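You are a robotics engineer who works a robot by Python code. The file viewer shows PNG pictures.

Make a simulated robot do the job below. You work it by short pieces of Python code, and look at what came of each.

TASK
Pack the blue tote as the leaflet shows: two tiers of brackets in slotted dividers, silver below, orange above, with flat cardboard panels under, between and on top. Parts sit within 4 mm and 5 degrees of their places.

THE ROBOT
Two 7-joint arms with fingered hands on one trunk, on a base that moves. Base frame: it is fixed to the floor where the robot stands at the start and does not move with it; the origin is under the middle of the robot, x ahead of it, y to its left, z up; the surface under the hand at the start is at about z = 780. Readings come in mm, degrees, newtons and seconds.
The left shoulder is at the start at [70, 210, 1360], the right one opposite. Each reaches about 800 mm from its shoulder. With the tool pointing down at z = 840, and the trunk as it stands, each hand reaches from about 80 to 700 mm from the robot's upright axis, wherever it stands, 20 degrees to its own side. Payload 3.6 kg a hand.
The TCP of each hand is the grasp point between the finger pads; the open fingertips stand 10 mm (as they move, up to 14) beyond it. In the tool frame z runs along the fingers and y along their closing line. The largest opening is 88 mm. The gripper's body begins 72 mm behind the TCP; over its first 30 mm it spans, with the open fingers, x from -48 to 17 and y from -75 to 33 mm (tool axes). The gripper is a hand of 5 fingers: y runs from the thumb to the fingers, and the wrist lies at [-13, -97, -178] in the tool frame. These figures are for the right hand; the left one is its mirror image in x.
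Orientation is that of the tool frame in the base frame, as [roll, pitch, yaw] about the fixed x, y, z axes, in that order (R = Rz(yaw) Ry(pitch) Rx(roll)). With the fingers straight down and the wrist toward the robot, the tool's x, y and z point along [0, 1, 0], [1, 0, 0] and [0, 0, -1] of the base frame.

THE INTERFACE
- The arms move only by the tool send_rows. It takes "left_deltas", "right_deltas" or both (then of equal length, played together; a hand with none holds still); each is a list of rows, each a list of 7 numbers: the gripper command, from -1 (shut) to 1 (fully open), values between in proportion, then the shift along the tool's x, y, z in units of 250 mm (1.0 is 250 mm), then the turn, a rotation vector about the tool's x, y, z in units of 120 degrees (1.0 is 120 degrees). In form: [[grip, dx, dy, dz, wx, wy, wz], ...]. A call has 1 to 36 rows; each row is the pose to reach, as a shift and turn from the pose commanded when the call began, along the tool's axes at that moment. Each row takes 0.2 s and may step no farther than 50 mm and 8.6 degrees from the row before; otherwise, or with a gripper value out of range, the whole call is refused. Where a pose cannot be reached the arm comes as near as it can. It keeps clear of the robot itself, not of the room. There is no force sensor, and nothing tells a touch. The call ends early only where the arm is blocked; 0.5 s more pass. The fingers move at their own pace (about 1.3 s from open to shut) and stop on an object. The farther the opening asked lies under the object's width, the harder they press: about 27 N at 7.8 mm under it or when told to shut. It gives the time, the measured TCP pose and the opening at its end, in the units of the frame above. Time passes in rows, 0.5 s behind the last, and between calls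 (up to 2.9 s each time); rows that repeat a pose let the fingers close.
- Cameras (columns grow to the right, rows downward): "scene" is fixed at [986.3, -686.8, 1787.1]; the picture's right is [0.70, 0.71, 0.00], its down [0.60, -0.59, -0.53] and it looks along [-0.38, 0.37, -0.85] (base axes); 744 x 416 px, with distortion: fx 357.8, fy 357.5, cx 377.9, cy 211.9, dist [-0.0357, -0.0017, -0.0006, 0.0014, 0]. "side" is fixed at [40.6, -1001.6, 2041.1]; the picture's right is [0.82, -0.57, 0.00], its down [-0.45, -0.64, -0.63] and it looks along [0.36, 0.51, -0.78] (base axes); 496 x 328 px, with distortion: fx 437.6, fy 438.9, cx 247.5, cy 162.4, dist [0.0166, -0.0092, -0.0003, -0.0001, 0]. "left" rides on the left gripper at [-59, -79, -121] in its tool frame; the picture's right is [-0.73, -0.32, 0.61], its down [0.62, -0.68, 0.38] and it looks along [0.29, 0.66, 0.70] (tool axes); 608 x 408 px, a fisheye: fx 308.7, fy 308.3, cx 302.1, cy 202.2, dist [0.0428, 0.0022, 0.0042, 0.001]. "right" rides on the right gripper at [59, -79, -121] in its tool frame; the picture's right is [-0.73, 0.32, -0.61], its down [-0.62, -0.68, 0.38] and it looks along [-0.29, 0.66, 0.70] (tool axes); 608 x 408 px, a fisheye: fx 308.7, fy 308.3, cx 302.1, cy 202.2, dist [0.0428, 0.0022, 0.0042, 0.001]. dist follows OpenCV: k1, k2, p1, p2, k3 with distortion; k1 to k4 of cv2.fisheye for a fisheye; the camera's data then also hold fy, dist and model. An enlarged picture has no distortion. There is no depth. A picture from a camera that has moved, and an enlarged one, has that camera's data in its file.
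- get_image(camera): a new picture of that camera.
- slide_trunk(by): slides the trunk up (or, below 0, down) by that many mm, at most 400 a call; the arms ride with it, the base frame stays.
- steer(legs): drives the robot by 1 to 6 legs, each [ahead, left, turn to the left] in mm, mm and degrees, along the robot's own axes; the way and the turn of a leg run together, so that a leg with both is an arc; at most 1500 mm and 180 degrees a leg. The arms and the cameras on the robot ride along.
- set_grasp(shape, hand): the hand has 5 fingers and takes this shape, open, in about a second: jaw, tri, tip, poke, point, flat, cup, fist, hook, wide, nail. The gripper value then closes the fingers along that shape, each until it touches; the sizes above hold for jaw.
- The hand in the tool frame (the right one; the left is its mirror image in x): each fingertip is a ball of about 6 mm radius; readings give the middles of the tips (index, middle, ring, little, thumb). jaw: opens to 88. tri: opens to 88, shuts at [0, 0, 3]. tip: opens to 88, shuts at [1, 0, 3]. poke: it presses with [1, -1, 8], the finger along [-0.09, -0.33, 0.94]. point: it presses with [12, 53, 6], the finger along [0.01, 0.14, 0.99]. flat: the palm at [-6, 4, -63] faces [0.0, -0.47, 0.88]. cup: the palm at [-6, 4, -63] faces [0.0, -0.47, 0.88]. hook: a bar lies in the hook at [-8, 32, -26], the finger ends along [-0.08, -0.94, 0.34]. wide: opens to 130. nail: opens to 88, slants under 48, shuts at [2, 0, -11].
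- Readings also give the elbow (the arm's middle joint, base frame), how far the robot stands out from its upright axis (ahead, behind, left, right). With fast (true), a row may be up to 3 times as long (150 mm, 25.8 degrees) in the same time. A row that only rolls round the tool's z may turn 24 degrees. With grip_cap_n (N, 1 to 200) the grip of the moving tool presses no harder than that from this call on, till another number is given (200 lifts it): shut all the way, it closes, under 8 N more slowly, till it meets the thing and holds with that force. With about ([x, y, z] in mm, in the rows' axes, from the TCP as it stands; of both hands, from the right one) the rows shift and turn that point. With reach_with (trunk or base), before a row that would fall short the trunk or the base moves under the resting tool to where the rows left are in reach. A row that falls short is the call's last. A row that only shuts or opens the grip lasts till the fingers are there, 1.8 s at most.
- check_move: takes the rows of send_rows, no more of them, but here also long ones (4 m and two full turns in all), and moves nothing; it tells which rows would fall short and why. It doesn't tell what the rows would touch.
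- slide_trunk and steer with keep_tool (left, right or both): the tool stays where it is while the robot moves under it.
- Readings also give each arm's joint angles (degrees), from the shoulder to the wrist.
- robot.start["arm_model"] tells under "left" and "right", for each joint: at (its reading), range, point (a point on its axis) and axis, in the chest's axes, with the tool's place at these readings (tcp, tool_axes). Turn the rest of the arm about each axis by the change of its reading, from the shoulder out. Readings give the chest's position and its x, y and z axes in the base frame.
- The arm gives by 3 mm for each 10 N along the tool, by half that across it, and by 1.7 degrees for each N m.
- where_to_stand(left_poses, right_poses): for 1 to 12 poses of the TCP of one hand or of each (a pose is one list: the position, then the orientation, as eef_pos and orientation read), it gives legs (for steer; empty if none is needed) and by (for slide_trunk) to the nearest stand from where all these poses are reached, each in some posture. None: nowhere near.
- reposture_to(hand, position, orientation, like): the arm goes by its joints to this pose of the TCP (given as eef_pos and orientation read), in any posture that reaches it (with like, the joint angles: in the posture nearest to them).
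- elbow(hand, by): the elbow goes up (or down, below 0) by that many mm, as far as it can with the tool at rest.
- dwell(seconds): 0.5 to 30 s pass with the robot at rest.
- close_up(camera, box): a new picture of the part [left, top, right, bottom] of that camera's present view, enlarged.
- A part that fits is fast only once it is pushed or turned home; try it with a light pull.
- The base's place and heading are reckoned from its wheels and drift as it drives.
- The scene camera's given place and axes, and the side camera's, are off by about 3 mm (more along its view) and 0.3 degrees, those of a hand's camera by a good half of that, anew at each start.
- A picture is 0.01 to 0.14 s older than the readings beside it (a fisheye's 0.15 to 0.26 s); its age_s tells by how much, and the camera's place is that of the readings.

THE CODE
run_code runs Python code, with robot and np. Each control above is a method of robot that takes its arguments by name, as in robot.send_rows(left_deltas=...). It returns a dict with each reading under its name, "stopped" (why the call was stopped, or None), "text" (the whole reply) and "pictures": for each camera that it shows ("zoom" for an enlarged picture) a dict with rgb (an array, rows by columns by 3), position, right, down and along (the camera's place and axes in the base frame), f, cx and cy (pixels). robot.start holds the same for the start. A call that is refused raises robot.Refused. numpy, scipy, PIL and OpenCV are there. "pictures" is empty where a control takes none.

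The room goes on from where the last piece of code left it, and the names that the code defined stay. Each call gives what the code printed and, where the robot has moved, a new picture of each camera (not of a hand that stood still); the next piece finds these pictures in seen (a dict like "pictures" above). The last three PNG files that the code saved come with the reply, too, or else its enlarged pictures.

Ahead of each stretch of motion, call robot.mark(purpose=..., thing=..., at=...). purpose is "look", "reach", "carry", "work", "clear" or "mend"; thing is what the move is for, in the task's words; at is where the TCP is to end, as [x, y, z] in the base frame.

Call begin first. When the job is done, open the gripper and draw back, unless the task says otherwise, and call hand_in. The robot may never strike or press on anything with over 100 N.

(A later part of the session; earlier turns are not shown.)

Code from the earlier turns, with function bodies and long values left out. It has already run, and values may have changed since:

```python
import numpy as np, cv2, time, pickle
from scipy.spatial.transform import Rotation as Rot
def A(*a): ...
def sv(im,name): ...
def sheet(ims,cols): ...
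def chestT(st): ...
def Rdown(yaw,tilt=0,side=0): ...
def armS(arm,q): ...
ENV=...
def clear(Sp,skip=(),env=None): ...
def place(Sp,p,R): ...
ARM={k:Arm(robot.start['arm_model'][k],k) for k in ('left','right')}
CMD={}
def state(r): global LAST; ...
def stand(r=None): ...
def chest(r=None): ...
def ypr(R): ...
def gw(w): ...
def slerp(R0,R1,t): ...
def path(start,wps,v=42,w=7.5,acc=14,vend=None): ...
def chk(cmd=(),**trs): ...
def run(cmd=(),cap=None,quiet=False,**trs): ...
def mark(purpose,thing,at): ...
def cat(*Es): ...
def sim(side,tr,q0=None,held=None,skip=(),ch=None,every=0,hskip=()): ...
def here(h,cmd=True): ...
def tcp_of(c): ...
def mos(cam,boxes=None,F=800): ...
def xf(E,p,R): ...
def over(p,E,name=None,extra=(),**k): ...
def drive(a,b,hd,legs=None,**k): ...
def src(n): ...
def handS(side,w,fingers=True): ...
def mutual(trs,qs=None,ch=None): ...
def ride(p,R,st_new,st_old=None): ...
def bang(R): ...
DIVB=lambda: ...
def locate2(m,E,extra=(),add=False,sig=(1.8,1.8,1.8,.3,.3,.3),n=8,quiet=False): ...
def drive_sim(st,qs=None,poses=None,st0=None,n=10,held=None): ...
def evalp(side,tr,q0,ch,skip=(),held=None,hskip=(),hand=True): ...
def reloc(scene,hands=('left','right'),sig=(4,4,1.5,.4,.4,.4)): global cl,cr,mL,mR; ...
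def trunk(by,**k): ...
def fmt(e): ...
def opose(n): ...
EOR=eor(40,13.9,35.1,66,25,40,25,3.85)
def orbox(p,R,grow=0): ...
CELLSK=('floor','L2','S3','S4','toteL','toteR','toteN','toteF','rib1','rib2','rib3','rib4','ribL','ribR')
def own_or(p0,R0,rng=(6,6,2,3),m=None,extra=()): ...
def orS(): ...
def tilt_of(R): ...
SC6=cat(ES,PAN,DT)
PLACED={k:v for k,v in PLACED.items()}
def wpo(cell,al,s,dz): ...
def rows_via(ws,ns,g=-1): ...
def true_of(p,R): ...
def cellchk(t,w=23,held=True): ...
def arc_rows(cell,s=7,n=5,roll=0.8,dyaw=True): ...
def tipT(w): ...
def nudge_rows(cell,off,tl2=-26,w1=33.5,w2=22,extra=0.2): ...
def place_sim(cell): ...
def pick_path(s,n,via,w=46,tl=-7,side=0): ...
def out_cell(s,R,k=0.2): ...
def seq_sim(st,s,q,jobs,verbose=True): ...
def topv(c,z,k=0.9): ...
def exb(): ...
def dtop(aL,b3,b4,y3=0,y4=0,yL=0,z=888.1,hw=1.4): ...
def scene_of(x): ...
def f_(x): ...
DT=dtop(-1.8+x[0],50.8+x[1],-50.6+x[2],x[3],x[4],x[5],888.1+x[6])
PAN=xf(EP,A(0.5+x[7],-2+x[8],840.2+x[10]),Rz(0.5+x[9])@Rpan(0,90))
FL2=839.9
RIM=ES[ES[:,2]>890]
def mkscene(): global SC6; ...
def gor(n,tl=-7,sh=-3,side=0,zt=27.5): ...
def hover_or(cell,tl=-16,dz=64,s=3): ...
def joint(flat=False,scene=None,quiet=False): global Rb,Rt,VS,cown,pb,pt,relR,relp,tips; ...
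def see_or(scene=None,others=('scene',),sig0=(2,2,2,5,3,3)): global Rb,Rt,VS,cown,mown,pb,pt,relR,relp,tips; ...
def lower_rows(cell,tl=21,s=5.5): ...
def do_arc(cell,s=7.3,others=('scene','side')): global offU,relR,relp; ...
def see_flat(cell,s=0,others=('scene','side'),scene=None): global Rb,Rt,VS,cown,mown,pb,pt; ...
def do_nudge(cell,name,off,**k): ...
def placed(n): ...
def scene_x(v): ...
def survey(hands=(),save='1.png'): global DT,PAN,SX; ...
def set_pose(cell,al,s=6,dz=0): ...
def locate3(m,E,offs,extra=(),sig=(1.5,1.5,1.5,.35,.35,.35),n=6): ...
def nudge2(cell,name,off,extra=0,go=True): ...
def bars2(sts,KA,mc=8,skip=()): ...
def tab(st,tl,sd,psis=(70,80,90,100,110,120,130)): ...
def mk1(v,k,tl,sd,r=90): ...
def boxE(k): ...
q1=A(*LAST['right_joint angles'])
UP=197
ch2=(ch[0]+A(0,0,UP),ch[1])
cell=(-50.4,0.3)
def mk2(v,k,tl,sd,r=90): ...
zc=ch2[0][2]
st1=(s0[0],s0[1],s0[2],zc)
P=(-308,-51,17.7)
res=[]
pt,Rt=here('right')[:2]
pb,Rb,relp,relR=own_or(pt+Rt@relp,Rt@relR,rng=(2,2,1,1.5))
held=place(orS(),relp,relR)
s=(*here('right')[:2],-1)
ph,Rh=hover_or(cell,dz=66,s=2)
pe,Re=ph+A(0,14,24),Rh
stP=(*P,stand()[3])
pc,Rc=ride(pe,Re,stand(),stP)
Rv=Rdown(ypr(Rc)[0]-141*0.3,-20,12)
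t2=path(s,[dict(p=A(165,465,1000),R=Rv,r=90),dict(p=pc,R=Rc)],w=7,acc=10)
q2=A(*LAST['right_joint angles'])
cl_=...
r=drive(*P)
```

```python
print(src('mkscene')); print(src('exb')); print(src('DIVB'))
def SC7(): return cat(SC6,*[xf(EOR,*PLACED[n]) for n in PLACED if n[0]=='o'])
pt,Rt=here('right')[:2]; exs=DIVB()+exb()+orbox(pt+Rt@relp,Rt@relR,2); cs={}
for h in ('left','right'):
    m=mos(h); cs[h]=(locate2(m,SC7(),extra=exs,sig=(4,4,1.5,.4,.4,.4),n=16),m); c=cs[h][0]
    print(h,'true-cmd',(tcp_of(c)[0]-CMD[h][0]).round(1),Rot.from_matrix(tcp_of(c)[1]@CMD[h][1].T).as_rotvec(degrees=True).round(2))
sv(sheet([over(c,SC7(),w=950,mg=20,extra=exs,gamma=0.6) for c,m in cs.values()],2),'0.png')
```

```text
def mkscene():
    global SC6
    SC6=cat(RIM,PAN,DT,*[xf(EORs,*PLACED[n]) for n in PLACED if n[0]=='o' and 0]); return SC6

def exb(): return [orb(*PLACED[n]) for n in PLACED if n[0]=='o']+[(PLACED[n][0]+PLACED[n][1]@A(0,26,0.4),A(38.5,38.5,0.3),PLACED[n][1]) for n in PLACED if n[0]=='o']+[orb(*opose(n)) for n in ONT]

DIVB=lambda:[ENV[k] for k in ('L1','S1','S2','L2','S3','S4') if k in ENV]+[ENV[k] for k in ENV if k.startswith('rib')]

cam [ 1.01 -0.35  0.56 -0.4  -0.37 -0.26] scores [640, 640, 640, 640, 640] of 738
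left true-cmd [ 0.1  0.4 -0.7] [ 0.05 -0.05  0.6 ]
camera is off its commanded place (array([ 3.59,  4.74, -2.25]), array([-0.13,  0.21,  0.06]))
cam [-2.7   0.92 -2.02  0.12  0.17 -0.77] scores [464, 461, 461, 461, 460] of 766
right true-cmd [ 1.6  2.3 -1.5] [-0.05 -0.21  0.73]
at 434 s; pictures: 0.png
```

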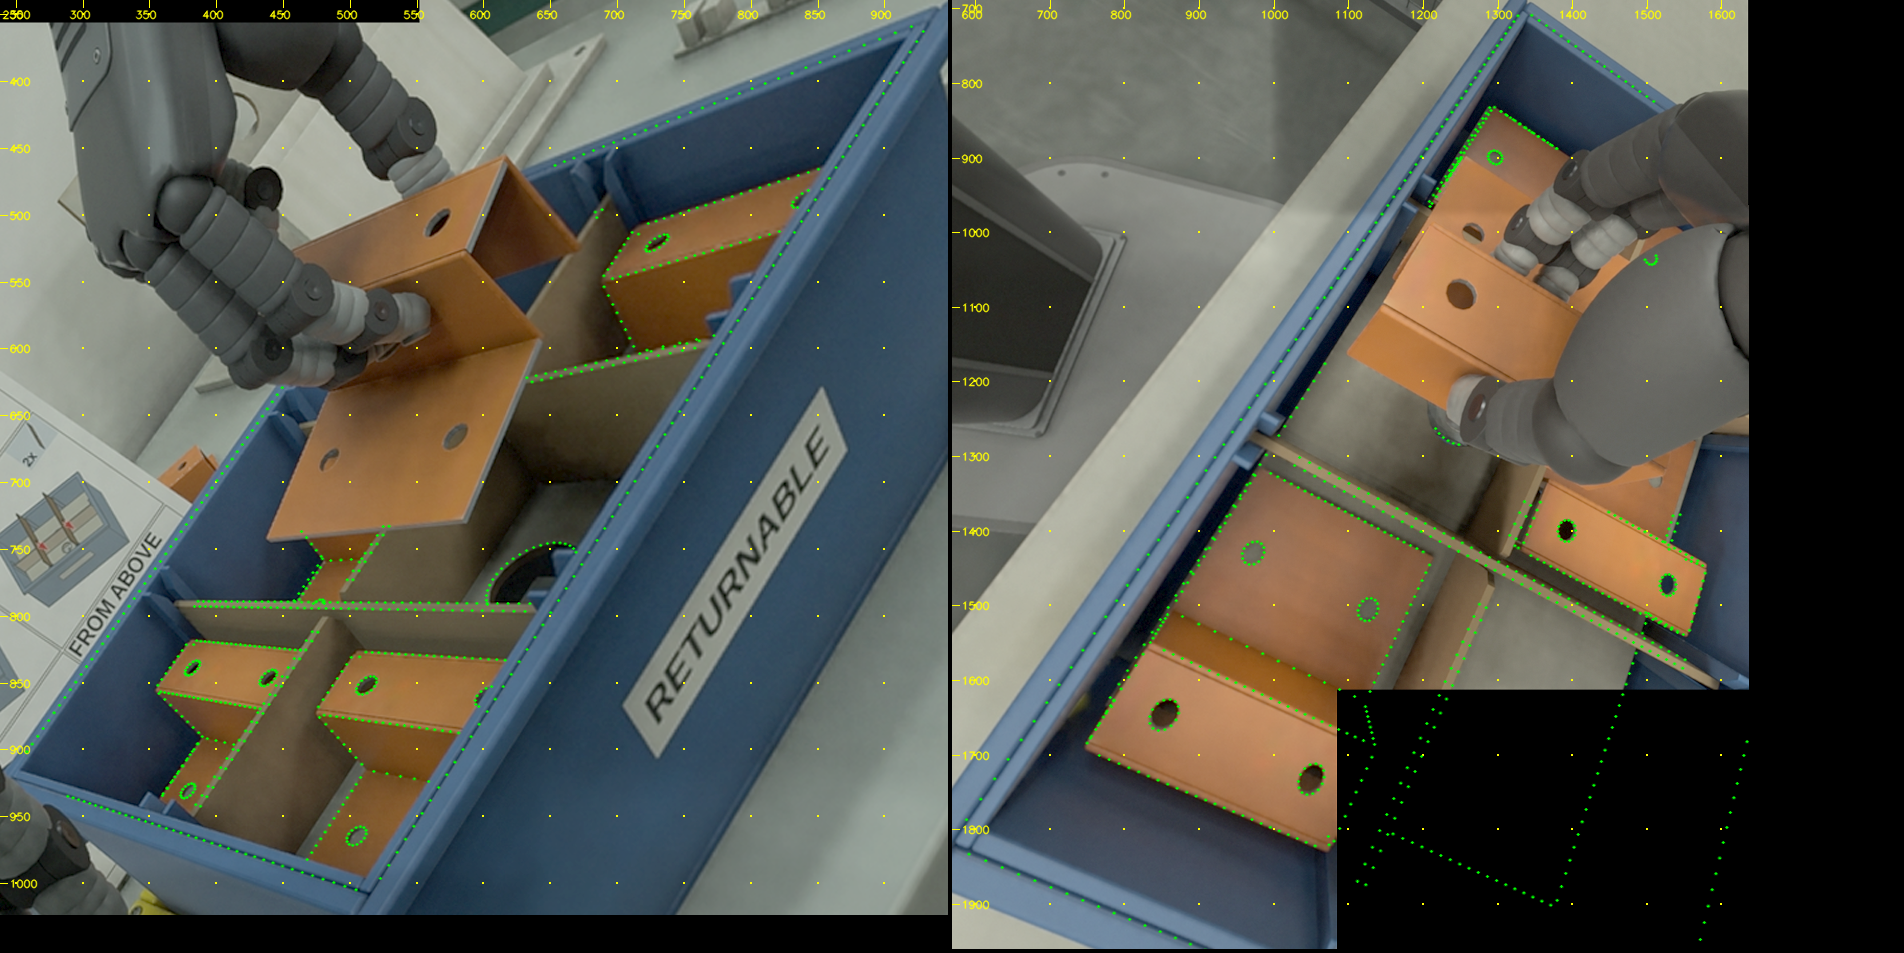

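```python
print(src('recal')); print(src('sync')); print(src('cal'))
cs=reloc(SC7()); print(CMD['right'][0],CMD['left'][0])
```

```text
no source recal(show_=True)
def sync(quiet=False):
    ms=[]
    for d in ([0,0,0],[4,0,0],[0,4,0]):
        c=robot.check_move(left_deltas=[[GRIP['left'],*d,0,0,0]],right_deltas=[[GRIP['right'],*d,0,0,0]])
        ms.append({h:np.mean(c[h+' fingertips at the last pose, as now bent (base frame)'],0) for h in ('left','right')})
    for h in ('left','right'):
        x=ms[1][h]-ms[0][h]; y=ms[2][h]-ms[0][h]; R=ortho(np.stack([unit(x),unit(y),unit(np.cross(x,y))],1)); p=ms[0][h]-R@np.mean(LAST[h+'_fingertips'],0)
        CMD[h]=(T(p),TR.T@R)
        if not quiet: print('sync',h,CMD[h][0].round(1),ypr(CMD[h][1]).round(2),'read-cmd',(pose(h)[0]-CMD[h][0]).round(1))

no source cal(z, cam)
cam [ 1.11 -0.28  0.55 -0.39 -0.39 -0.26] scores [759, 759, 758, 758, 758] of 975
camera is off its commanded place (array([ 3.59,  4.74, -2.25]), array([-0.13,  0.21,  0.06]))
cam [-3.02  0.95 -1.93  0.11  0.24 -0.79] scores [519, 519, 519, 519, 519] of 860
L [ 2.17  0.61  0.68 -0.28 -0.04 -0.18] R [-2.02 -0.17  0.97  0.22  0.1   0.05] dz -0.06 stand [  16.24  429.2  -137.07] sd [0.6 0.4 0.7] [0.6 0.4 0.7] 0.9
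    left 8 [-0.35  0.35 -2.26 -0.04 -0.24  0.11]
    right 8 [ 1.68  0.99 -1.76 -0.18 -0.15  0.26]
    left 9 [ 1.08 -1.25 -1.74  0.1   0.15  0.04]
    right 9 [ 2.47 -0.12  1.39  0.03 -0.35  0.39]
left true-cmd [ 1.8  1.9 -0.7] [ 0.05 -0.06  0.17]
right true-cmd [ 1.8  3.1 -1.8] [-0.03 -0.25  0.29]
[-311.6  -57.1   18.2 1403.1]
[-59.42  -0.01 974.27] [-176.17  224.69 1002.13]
at 434 s; pictures: 0.png
```

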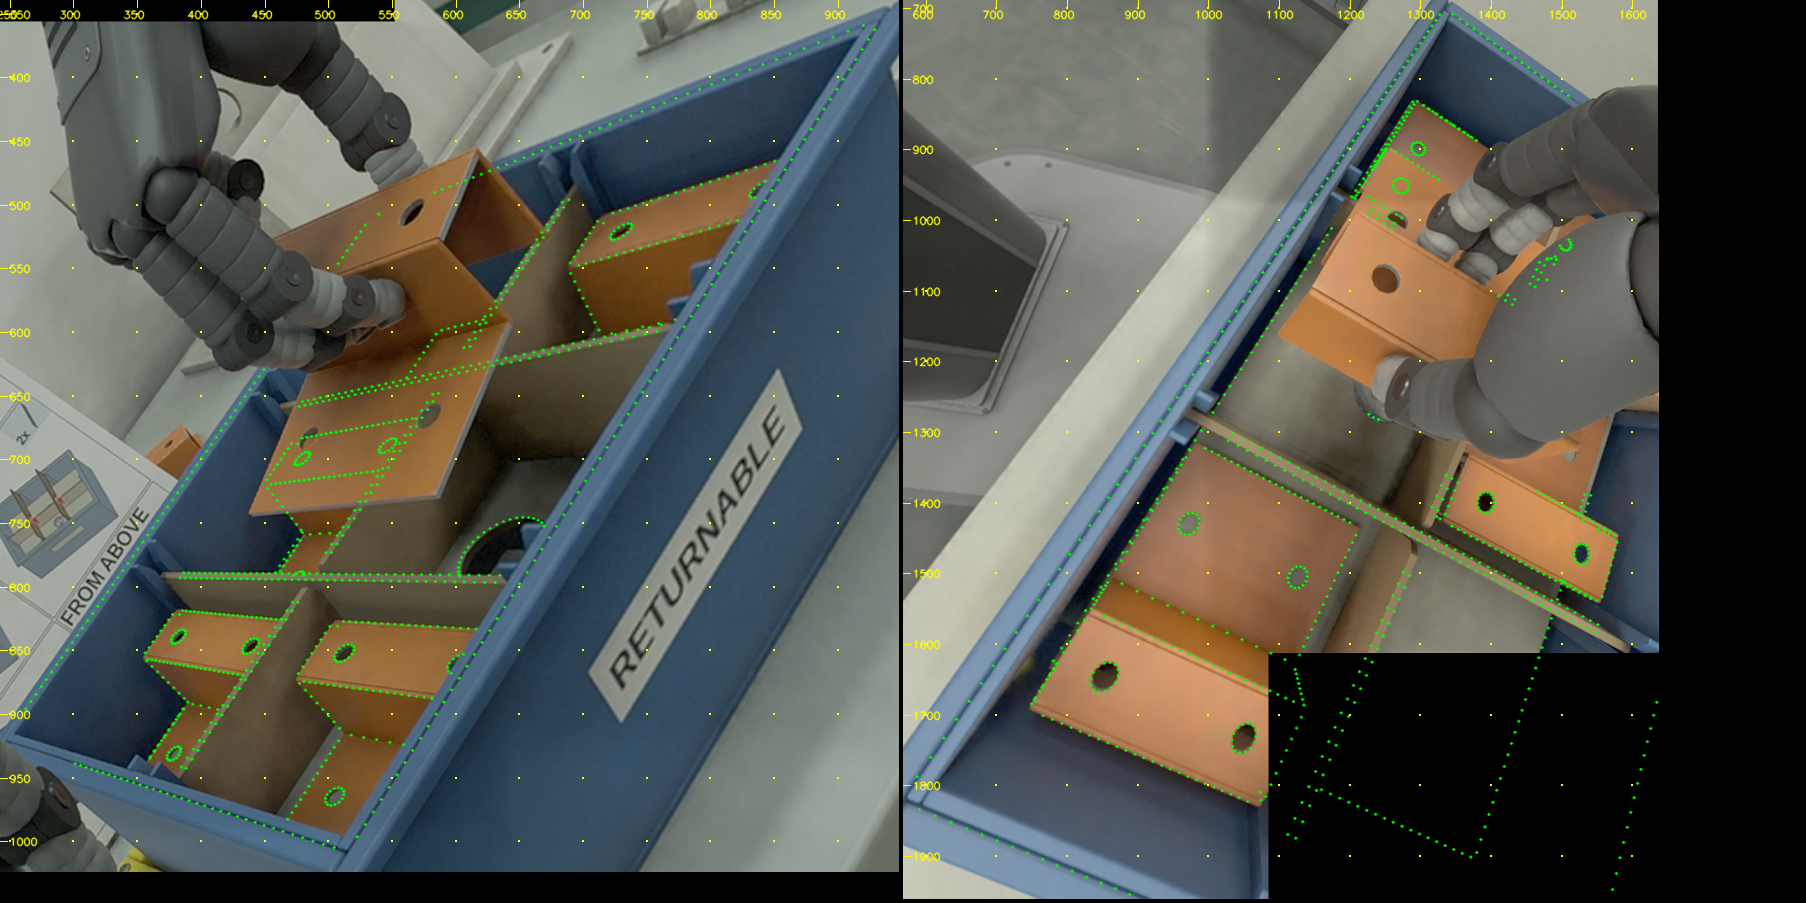

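```python
see_or(scene=SC7(),others=('side','left'),sig0=(1.5,1.5,2,3,2,2))
def lower_far(cell,tl=21,s=5.5):
    al=tl+ypr(relR.T)[1]; a0=tilt_of(Rb); dz0=(pb+Rb@A(0,66,0))[2]-FL2
    return rows_via([wpo(cell,a0+(al-a0)*0.25,3,dz0-10),wpo(cell,a0+(al-a0)*0.5,2,62),wpo(cell,a0+(al-a0)*0.8,2,42),wpo(cell,al,3,17),wpo(cell,al,s-0.5,6),wpo(cell,al,s,2.8)],[1,1,1,2,1,1])
t=lower_far(cell); print([x[0].round(1).tolist() for x in t],ypr(t[-1][1]).round(1)); cellchk(t,23.5); sim('right',t)
```

```text
camera is off its commanded place (array([ 3.56,  4.77, -2.25]), array([-0.14,  0.2 ,  0.06]))
scores [73, 71, 71, 70, 70, 70] fit [-0.34 -0.19 -0.01 -0.01  0.57 -0.29] sd [0.07 0.19 0.31 0.11 0.15 0.1 ] n [86] inl 0.90 med 0.35
cam [-2.22  0.06 -1.44 -0.04  0.31 -0.37] scores [498, 498, 497, 497, 497] of 806
own centre [-49.4  19.8 939.7] [  0.6 -13.   -0.7] hand in it [-8.7  2.5 28.3]
cam [-1.01  1.01  1.54 -0.14 -0.17 -0.03] scores [647, 647, 647, 647, 647] of 745
joint [ 0.1  0.7  0.1 -0.4 -0.1  0.2  0.8 -1.1 -0.1 -0.2 -0.2 -0. ] [[0.3, -0.4, 0.4], [-0.0, -0.0, 0.1]]
 true-cmd [ 1.9  3.7 -1.2] centre [-49.4  20.5 939.6] [  0.9 -13.4  -0.6] edge [[-90.1, 58.8, 930.7], [-10.1, 60.0, 929.9]] 
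 hand in it [-8.8  2.1 28.6] [89.5 -2.8 11.2] tips [[-15.9, 18.9, 26.2], [-1.6, 18.6, 23.0], [-10.0, -17.3, 28.4]]
[[-61.0, -15.1, 965.3], [-61.0, -15.1, 948.0], [-61.0, -14.0, 929.3], [-61.0, -13.1, 917.3], [-61.0, -12.2, 905.2], [-61.0, -10.2, 894.2], [-61.0, -9.7, 891.0]] [ 89.2 -20.7  11.2]
hand [(58.7, 'toteN'), (44.3, 'toteN'), (31.8, 'toteN'), (27.3, 'toteN'), (22.0, 'S3'), (11.6, 'S3'), (8.8, 'S3')]
held [(19.8, 'rib3'), (4.2, 'rib3'), (3.7, 'rib3'), (3.6, 'rib3'), (3.6, 'rib3'), (3.4, 'S3'), (2.9, 'S3')]
right 7 rows arm (145.4, 'rib4')@6 self (118.8, 'chest')@0 hand (20.0, 'S3')@6 held - short 0.0 psi [100, 100, 100, 100, 100, 100, 100] end [  64.   23. -128.  107.   43.  -38.   42.]
at 434 s; pictures: 0.png, 1.png
```

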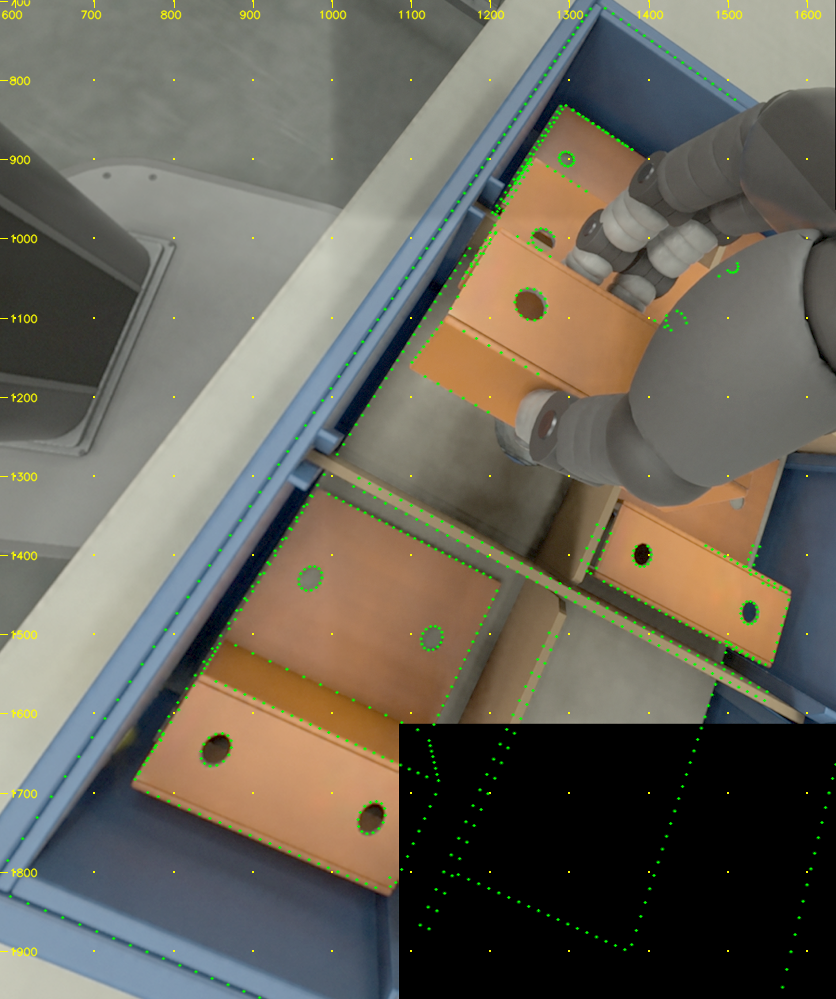

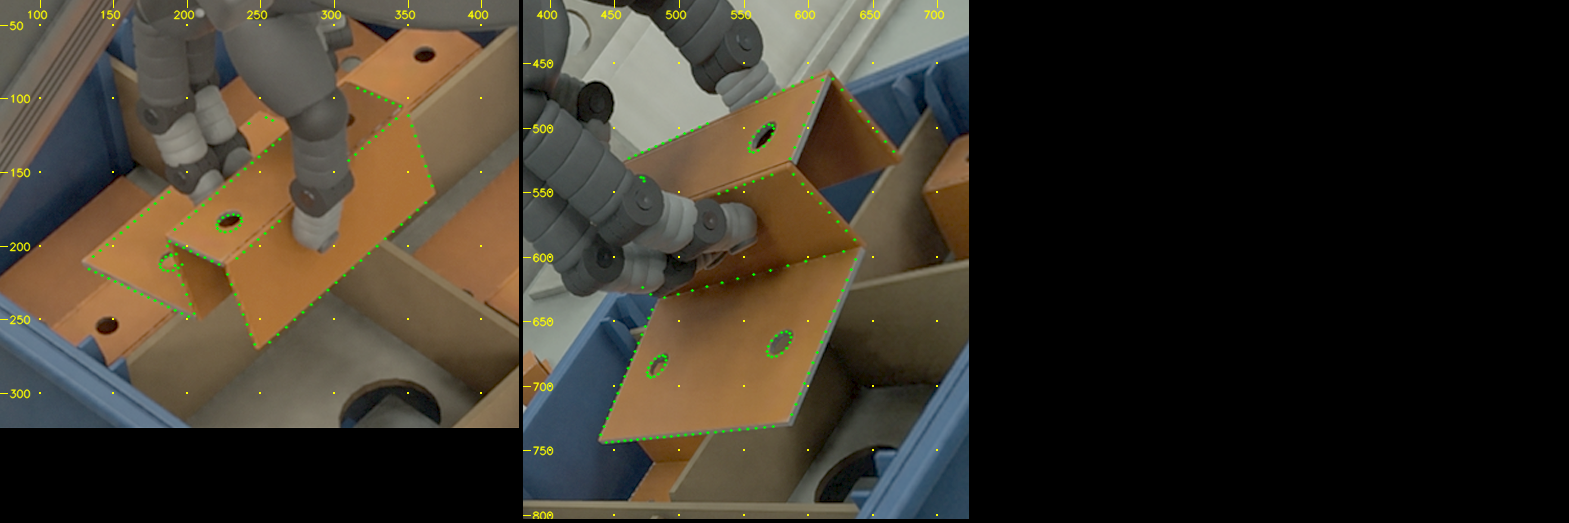

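```python
t=lower_far(cell,tl=20.5,s=5.5); mark('carry','fifth orange bracket',set_pose(cell,0,3,0)[0]+relR.T@(-relp)); r=run(cmd=('right',),right=t); see_or(scene=SC7(),others=('side','left'),sig0=(1.5,1.5,2,3,2,2))
```

```text
t 435.9 stopped None stand [-311.7  -57.3   18.2 1403.1]
  right [-61.8 -11.  889.4] [ 89.3 -20.   11.4] w 23.5 q [  64.   24. -128.  106.   43.  -38.   42.] psi 101
   err [-0.8 -0.8 -1.2] [ 0.16  0.2  -0.  ]
scores [86, 86, 86, 86, 85, 85] fit [-0.23 -0.34  0.57  0.01  0.19 -0.11] sd [0.06 0.18 0.26 0.09 0.12 0.09] n [103] inl 0.89 med 0.34
cam [ 1.61 -0.26  2.13  0.14  0.1  -0.29] scores [385, 385, 385, 385, 385] of 791
own centre [-50.6   6.3 855.7] [  0.  -17.1  -0.1] hand in it [-8.8  2.5 27.9]
cam [-1.32  0.57  1.84 -0.13 -0.16 -0.05] scores [704, 704, 704, 704, 704] of 794
joint [-0.   0.  -0.6 -0.   0.1 -0.1 -0.2 -0.1  0.  -0.   0.1 -0. ] [[0.0, -0.5, 0.8], [0.0, -0.0, 0.1]]
 true-cmd [ 1.7  2.2 -1.3] centre [-50.6   6.3 855.1] [ -0.1 -17.1  -0.2] edge [[-90.6, 44.6, 843.5], [-10.6, 44.4, 843.2]] 
 hand in it [-8.8  2.3 28.5] [89.5 -3.  10.9] tips [[-15.9, 19.2, 25.9], [-1.6, 18.9, 22.8], [-10.0, -17.0, 28.2]]
at 436 s; pictures: scene, right, left, side, 0.png, 1.png
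```

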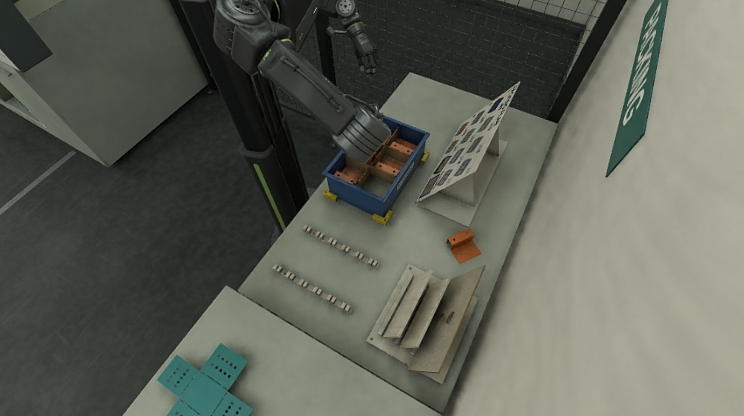

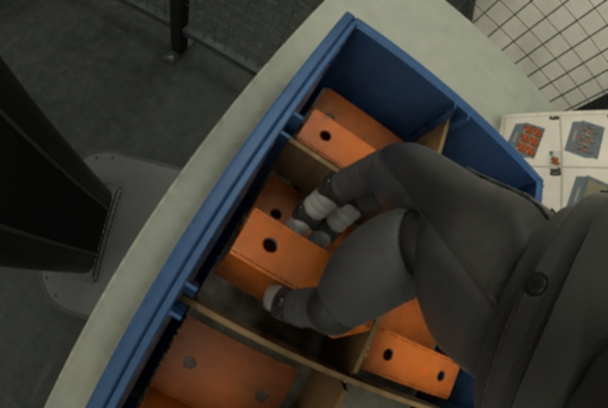

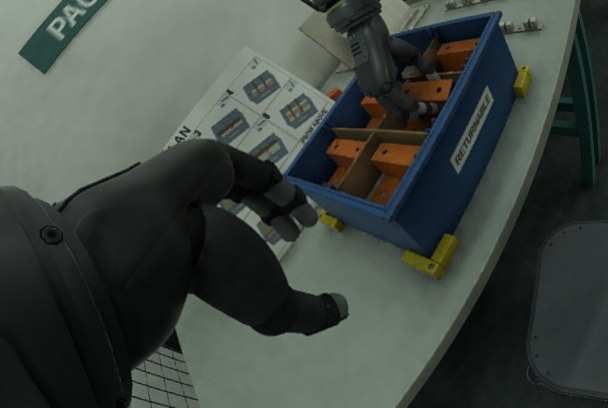

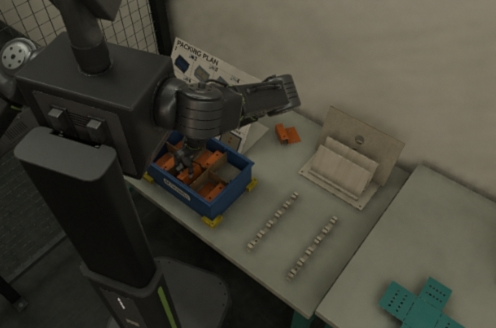

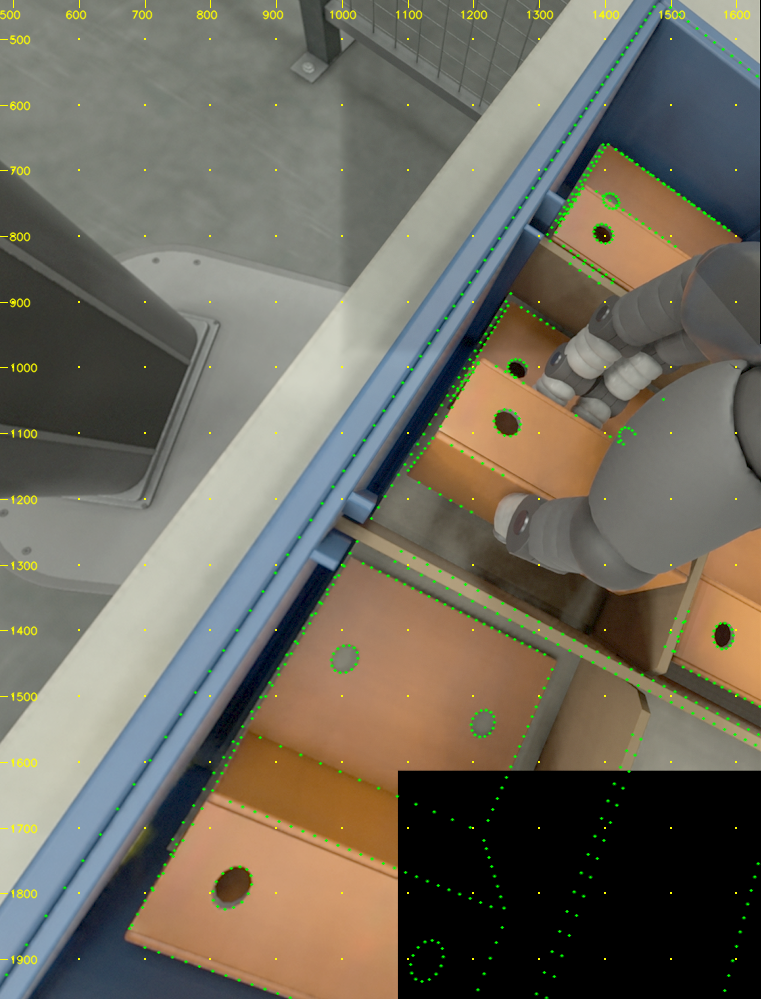

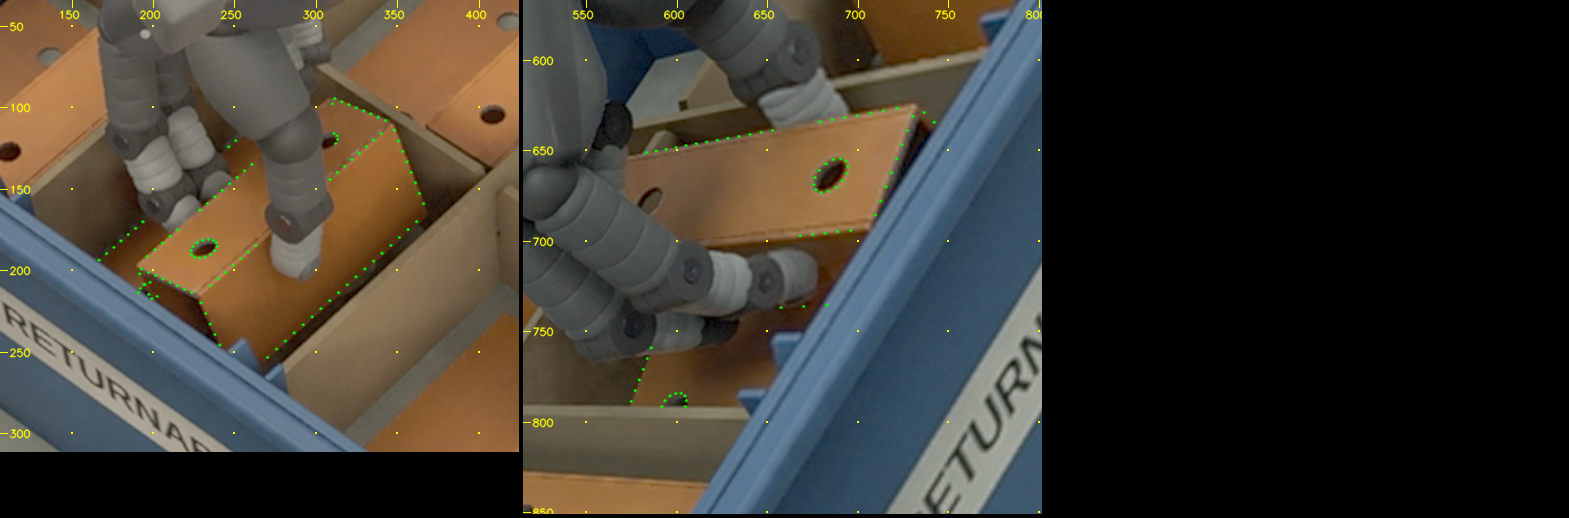

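```python
def mkscene():
    global SC6
    SC6=cat(RIM,PAN,DT,*[xf(EOR,*PLACED[n]) for n in PLACED if n[0]=='o']); return SC6
mkscene()
t=arc_rows(cell,6.3); e={k:v for k,v in ENV.items() if k in CELLSK}; cl=[clear(place(handS('right',25),*true_of(p,R)),env=e) for p,R,g in t]; print(cl); assert min(cl)[0]>1
do_arc(cell,s=6.3,others=('side','left'))
```

```text
[(6.8, 'S3'), (7.0, 'S3'), (9.7, 'S3'), (7.2, 'S4'), (5.6, 'S4'), (5.0, 'S4')]
[[-60.9, -8.1, 888.1], [-60.9, -12.2, 880.8], [-60.9, -15.3, 875.3], [-60.9, -17.9, 869.9], [-60.9, -19.4, 866.2], [-60.9, -20.0, 864.5]] [ 89.3 -20.2  11. ]
hand [(6.8, 'S3'), (7.0, 'S3'), (9.7, 'S3'), (7.2, 'S4'), (5.6, 'S4'), (5.0, 'S4')]
right 6 rows arm (120.3, 'rib4')@5 self (152.8, 'chest')@5 hand (7.3, 'L2')@5 held - short 0.0 psi [101, 101, 101, 101, 102, 102] end [  61.   23. -129.  102.   42.  -34.   40.]
t 437.4 stopped None stand [-311.7  -57.3   18.2 1403.2]
  right [-60.7 -19.1 866. ] [ 89.2 -20.   11.1] w 25.9 q [  61.   24. -128.  102.   41.  -35.   41.] psi 101
   err [0.2 0.9 1.4] [ 0.23  0.07 -0.14]
scores [81, 79, 78, 77, 63, 61] fit [ 0.01 -0.11  0.52 -0.3  -0.04  0.17] sd [0.08 0.1  0.26 0.1  0.16 0.1 ] n [102] inl 0.83 med 0.30
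cam [ 3.01 -2.36  1.53 -0.03  0.25 -0.3 ] scores [350, 350, 350, 350, 313] of 788
own centre [-49.6   5.3 840.8] [-0.3 -0.6  0.9] hand in it [-8.6  4.5 24. ]
cam [-1.61  0.76  2.07 -0.1  -0.07 -0.06] scores [690, 690, 690, 690, 690] of 774
joint [-0.3 -0.1 -0.6  0.1  0.6 -0.3 -0.   0.   0.   0.   0.   0. ] [[0.2, -0.5, 0.6], [0.0, -0.0, 0.1]]
 true-cmd [2.3 4.1 0.3] centre [-49.7   5.2 840.3] [-0.6 -0.5  0.3] edge [[-89.3, 45.6, 839.7], [-9.3, 44.7, 840.2]] 
 hand in it [-8.6  4.6 24.5] [ 90.1 -19.7  11. ] tips [[-16.0, 19.3, 18.0], [-2.3, 19.6, 15.8], [-9.1, -17.5, 28.6]]
at 437 s; pictures: scene, right, side, 0.png, 1.png
```

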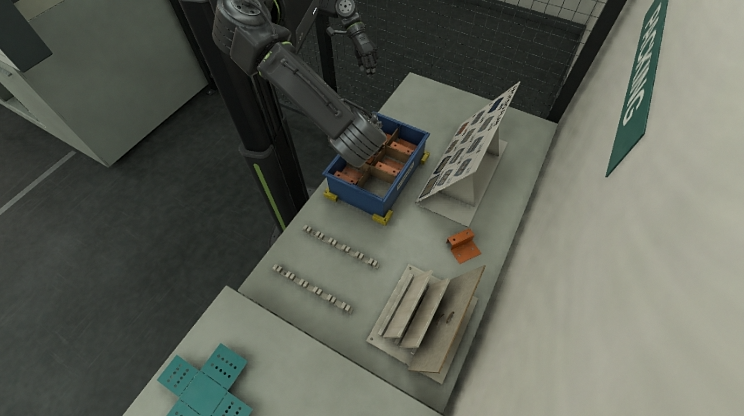

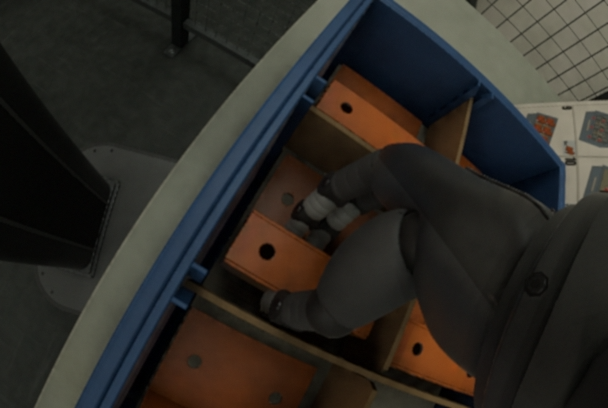

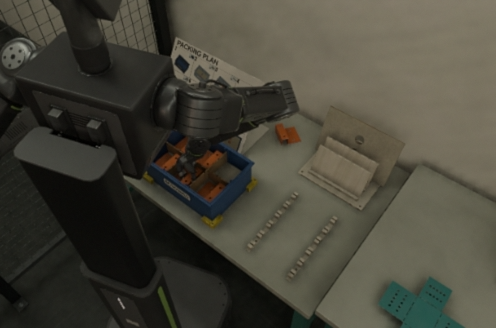

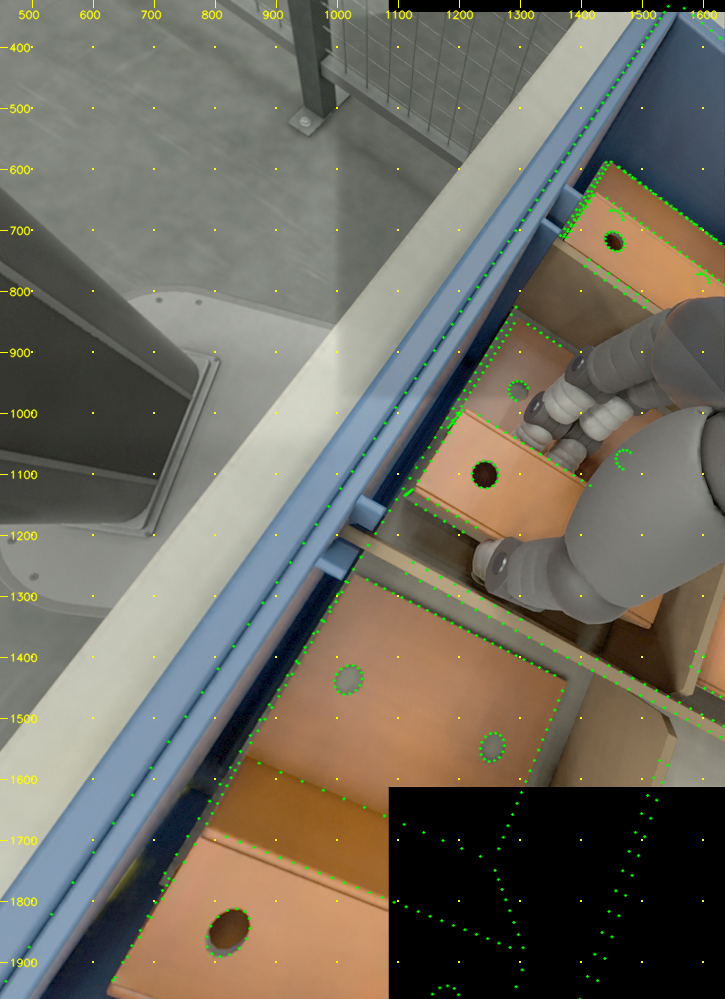

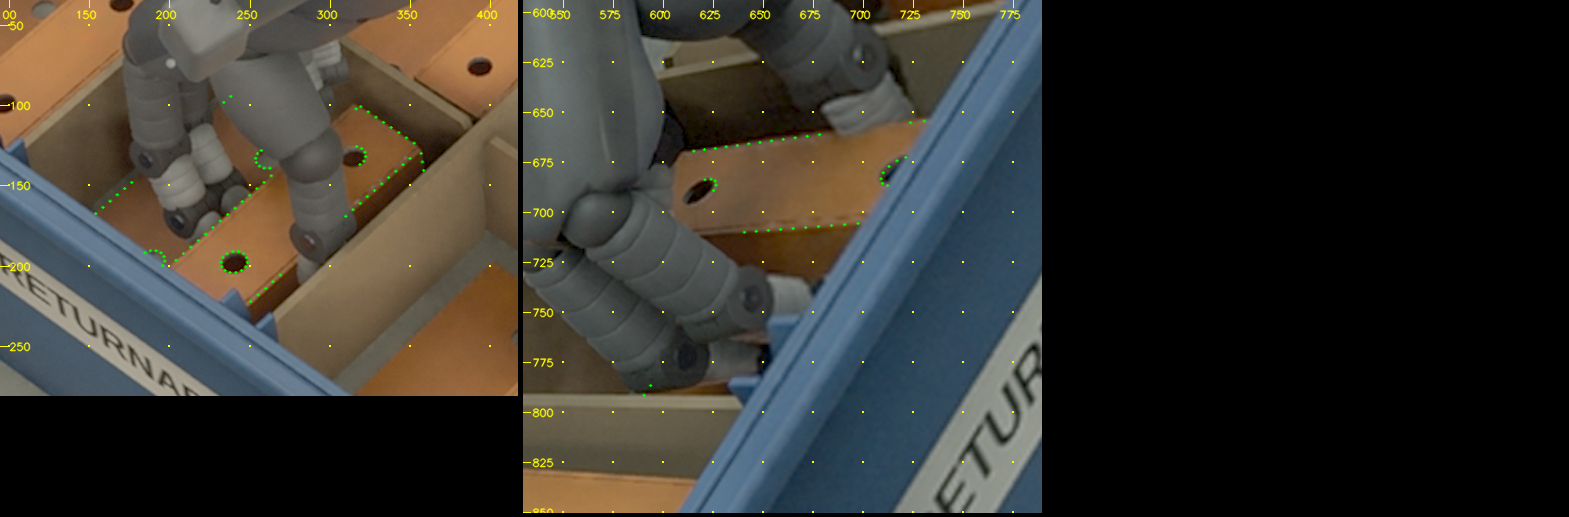

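```python
def nudge2(cell,name,off,extra=0,go=True,sh=-1.5,others=('scene','side')):
    t=nudge_rows(cell,off,extra=extra); c=pb+Rb@A(0,26,0); p,R,g=t[-1]; da=c[0]+sh-(p+off+R@tipT((g+1)*44)[1])[0]
    t=[(p+A(da*k,0,0),R,g) for (p,R,g),k in zip(t,(0,0,0.35,0.7,1,1,1,1,1))]; e={k:v for k,v in ENV.items() if k in CELLSK}; cl=[]
    for p,R,g in t: w=(g+1)*44; cl.append(clear(place(handS('right',w),p+off,R),env=e)); print(p.round(1),round(w,1),'thumb',(p+off+R@tipT(w)[0]).round(1),'fing',(p+off+R@tipT(w)[1]).round(1),cl[-1])
    sim('right',t); x=chk(right=t); assert 'every row is in reach' in x['text'] and min(c_[0] for c_ in cl)>1
    if go: mark('work',name+', nudged to the middle of its cell',t[-1][0]); r=run(cmd=('right',),right=t); see_flat(cell,others=others)
nudge2(cell,'fifth orange bracket',A(1.8,2.6,-1.1),others=('side','left'))
```

```text
s0 4.9 bias 1.0 fingers [-59.    3.3 864.7] [-59.   -4.7 868.9]
[-60.  -18.7 865.6] 29.7 thumb [-59.1 -38.  869.2] fing [-58.6   2.4 854.1] (4.7, 'S4')
[-60.  -17.7 866. ] 33.5 thumb [-59.1 -38.8 870.2] fing [-58.6   5.2 853.8] (3.9, 'S4')
[-57.7 -18.  871.8] 33.5 thumb [-56.3 -38.8 877.2] fing [-56.2   4.3 858.6] (3.9, 'S4')
[-55.4 -18.4 875.3] 33.5 thumb [-53.6 -38.8 881.9] fing [-53.6   3.3 861.1] (3.9, 'S4')
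[-53.  -18.4 878.8] 33.5 thumb [-51.3 -38.8 885.4] fing [-51.2   3.3 864.6] (3.9, 'S4')
[-53.  -18.3 880.2] 28.0 thumb [-51.2 -36.2 885.6] fing [-51.2   0.9 867.2] (6.4, 'S4')
[-53.  -18.4 880.6] 22.0 thumb [-51.2 -33.7 884.6] fing [-51.2  -1.9 868.9] (9.0, 'S4')
[-53.  -20.4 880.6] 22.0 thumb [-51.2 -35.7 884.6] fing [-51.2  -3.9 868.9] (7.0, 'S4')
[-53.  -21.2 880.6] 22.0 thumb [-51.2 -36.5 884.6] fing [-51.2  -4.7 868.9] (6.2, 'S4')
right 9 rows arm (121.6, 'rib4')@0 self (143.2, 'chest')@3 hand (1.3, 'S4')@1 held - short 0.0 psi [102, 101, 99, 98, 98, 98, 98, 98, 98] end [  63.   19. -129.  106.   37.  -49.   43.]
check(9 rows): every row is in reach
t 440.3 stopped None stand [-311.7  -57.3   18.2 1403.5]
  right [-53.2 -21.9 880.9] [ 89.8 -26.2   0.4] w 23.0 q [  61.   21. -126.  107.   36.  -52.   41.] psi 94
   err [-0.1 -0.7  0.3] [-0.13  0.07 -0.24]
cam [ 1.55 -0.85  3.01 -0.07 -0.01 -0.04] scores [446, 446, 446, 446, 410] of 878
cam [-1.85  0.81  2.27 -0.09 -0.04 -0.06] scores [705, 705, 705, 705, 705] of 789
grid [86, 86, 84, 68]
  view right centre [-49.5  -0.5 840.5] [0.5 0.1 0. ]
grid [68, 67, 66, 66]
  view side centre [-48.9  -0.7 839.9] [-0.8  0.2 -0.2]
grid [40, 40, 39, 38]
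  view left centre [-49.4  -0.4 840.1] [ 1.  -0.1  0.2]
joint [ 0.   0.1  0.3  0.  -0.1  0.1  0.1 -0.1  0.  -0.  -0.  -0. ] [[0.0, -0.3, 0.9], [0.0, -0.0, 0.0]]
 true-cmd [ 1.6  2.3 -2.1] centre [-49.5  -0.4 840.2] [0.6 0.  0.1] edge [[-89.9, 39.2, 840.2], [-9.9, 40.0, 840.3]] 
 hand in it [-2.1  7.5 38.2] [ 89.4 -26.2   0.4] tips [[-8.8, 20.6, 28.5], [4.9, 21.4, 28.9], [-2.2, -9.4, 44.5]]
OFF [ 0.9 -0.7] [0.6 0.  0.1]
at 440 s; pictures: scene, right, side, 0.png, 1.png
```

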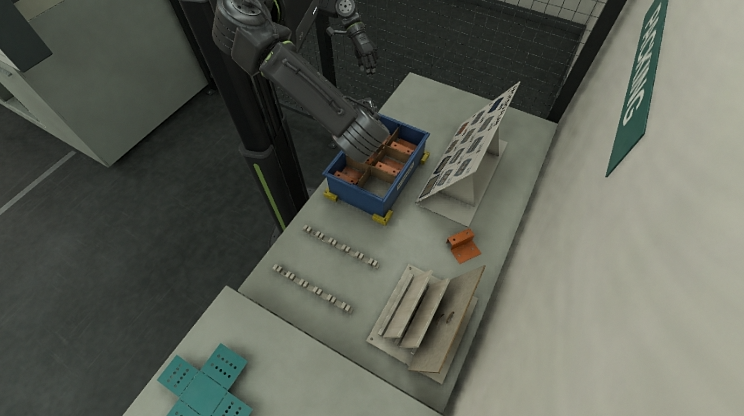

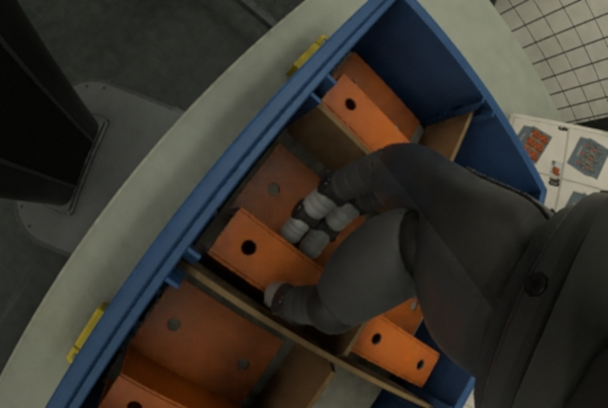

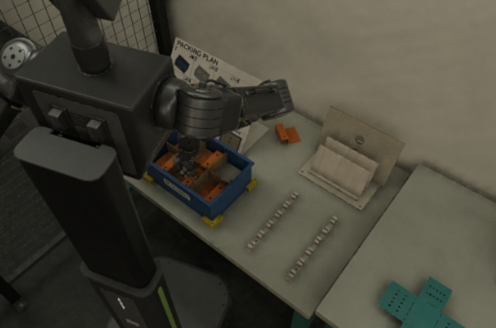

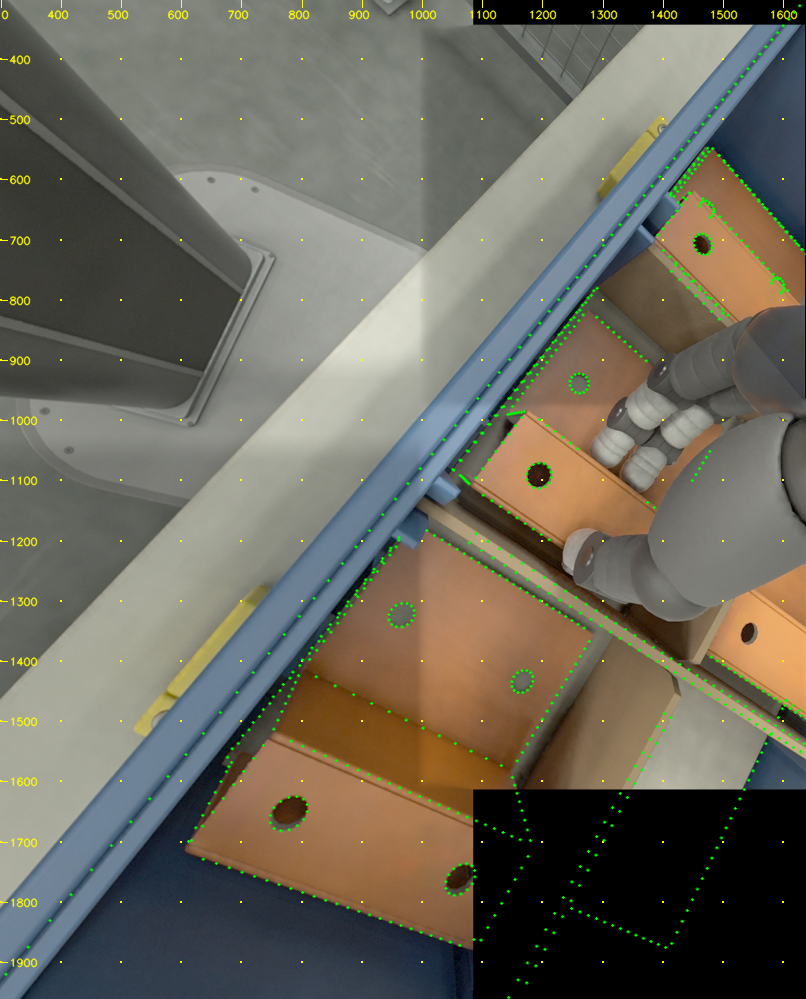

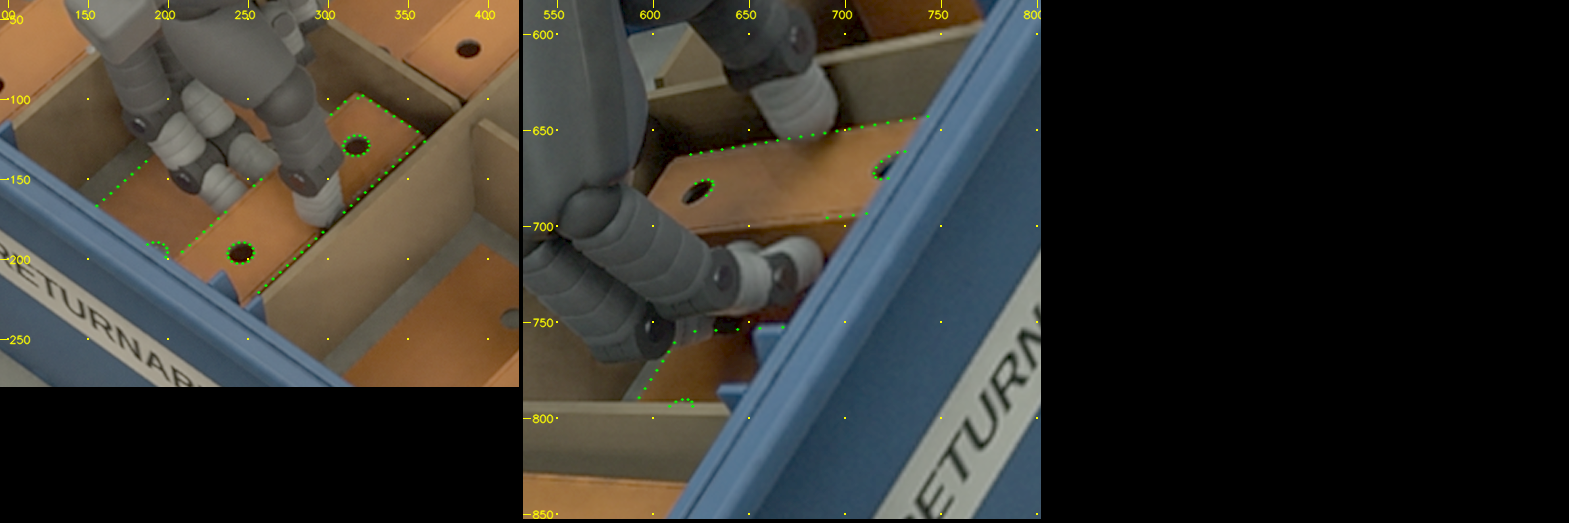

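```python
placed('oF'); mkscene(); n='oB'; sk=('oB','oBf'); s0=stand(); print(opose(n)[0],bang(opose(n)[1]))
KA=[('tl%d sd%d'%(tl,sd),'right',*gor(n,tl,side=sd,zt=25.5)) for tl,sd in ((-7,0),(-4,0),(-7,4),(-4,4),(-7,-4),(0,0))]
bars2([(s0[0],s0[1],s0[2],z) for z in (1405,1380,1350,1320,1290)],KA,mc=12,skip=sk)
pg,Rg=gor(n,-6,zt=25.5); s=here('right'); q0=A(*LAST['right_joint angles']); ch=chest(); print(pg,ypr(Rg))
t1=path(s,[dict(p=s[0]+A(0,3,22),v=16,r=10),dict(p=A(s[0][0]+15,s[0][1]+10,950),R=slerp(s[1],Rg,0.1),r=40),dict(p=A(200,-130,950),R=slerp(s[1],Rg,0.65),g=gw(46),r=80),dict(p=pg+A(0,0,50),R=Rg,g=gw(46),r=22),dict(p=pg,v=14)])
sim('right',t1,every=2,skip=sk); print(chk(right=t1)['text'])
```

```text
[ 350.  -108.4  780.5] [-125.3    0.     0. ]
              (-311,-57,18,1405)      (-311,-57,18,1380)      (-311,-57,18,1350)      (-311,-57,18,1320)      (-311,-57,18,1290)      
r tl-7 sd0    ......................  ......................  ......................  ......................  ......................  
r tl-4 sd0    ......................  ......................  ......................  ......................  ......................  
r tl-7 sd4    ......................  ......................  ......................  ......................  ......................  
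r tl-4 sd4    ......................  ......................  ......................  ......................  ......................  
r tl-7 sd-4   ......................  ......................  ......................  ......................  ......................  
r tl0 sd0     ......................  ......................  ......................  ......................  ......................  
[ 353.79 -107.4   806.99] [-35.3  -6.    0. ]
right 22 rows arm (1.1, 'leaf')@18 self (110.8, 'chest')@21 hand (-15.6, 'leaf')@17 held - short 20.2 psi [95, 92, 96, 99, 100, 98, 125, 146] end [  59.    6. -147.   24.   84.  -34.  109.]
    0 [-53. -19. 893.] ((146.7, 'rib4'), (149.4, 'chest'), (3.2, 'oF'), (999, '')) [  62.   21. -125.  109.   38.  -53.   40.]
    2 [-42. -14. 935.] ((187.3, 'rib4'), (130.1, 'chest'), (41.8, 'L2'), (999, '')) [  65.   24. -121.  116.   38.  -59.   48.]
    4 [  0. -30. 950.] ((207.4, 'rib4'), (136.0, 'chest'), (45.3, 'L2'), (999, '')) [  66.   32. -118.  118.   36.  -62.   57.]
    6 [ 51. -56. 950.] ((202.6, 'ribR'), (159.6, 'chest'), (39.9, 'rib2'), (999, '')) [  66.   39. -115.  116.   34.  -61.   64.]
    8 [103. -81. 950.] ((196.7, 'toteR'), (189.3, 'chest'), (31.5, 'toteF'), (999, '')) [  65.   44. -112.  112.   33.  -61.   71.]
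    10 [ 154. -107.  950.] ((180.6, 'leaf'), (202.4, 'chest'), (49.1, 'toteF'), (999, '')) [  65.   47. -109.  107.   34.  -61.   79.]
    12 [ 205. -123.  941.] ((145.6, 'leaf'), (199.9, 'chest'), (57.4, 'leaf'), (999, '')) [  63.   46. -105.   97.   35.  -60.   86.]
    14 [ 257. -122.  915.] ((94.3, 'leaf'), (185.4, 'chest'), (57.8, 'leaf'), (999, '')) [  60.   39. -102.   81.   36.  -59.   94.]
    16 [ 309. -114.  884.] ((35.9, 'leaf'), (157.9, 'chest'), (9.0, 'leaf'), (999, '')) [ 57.  27. -98.  57.  40. -56.  98.]
    18 [ 352. -108.  849.] ((1.1, 'leaf'), (117.8, 'chest'), (6.8, 'leaf'), (999, '')) [  60.    9. -127.   24.   72.  -42.  101.]
    20 [ 354. -107.  817.] ((7.0, 'leaf'), (111.7, 'chest'), (11.6, 'leaf'), (999, '')) [  60.    6. -147.   24.   86.  -35.  107.]
check(22 rows): right hand would fall short: row 19, 20, 21, 22 (row 19: the arm is stretched; short by 8.0 mm and 1.0 degrees; the last pose is in reach with the trunk moved by -150.0 mm; with reach_with the robot looks for a place from which the rows are in reach)
right hand would fall short: row 19, 20, 21, 22 (row 19: the arm is stretched; short by 8.0 mm and 1.0 degrees; the last pose is in reach with the trunk moved by -150.0 mm; with reach_with the robot looks for a place from which the rows are in reach)
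right fingertips at the last pose, as now bent (base frame): [[817.0, -140.0, 802.0], [812.0, -153.0, 802.0], [791.0, -161.0, 854.0], [788.0, -169.0, 859.0], [782.0, -135.0, 807.0]]
at 440 s; pictures: scene, side
```

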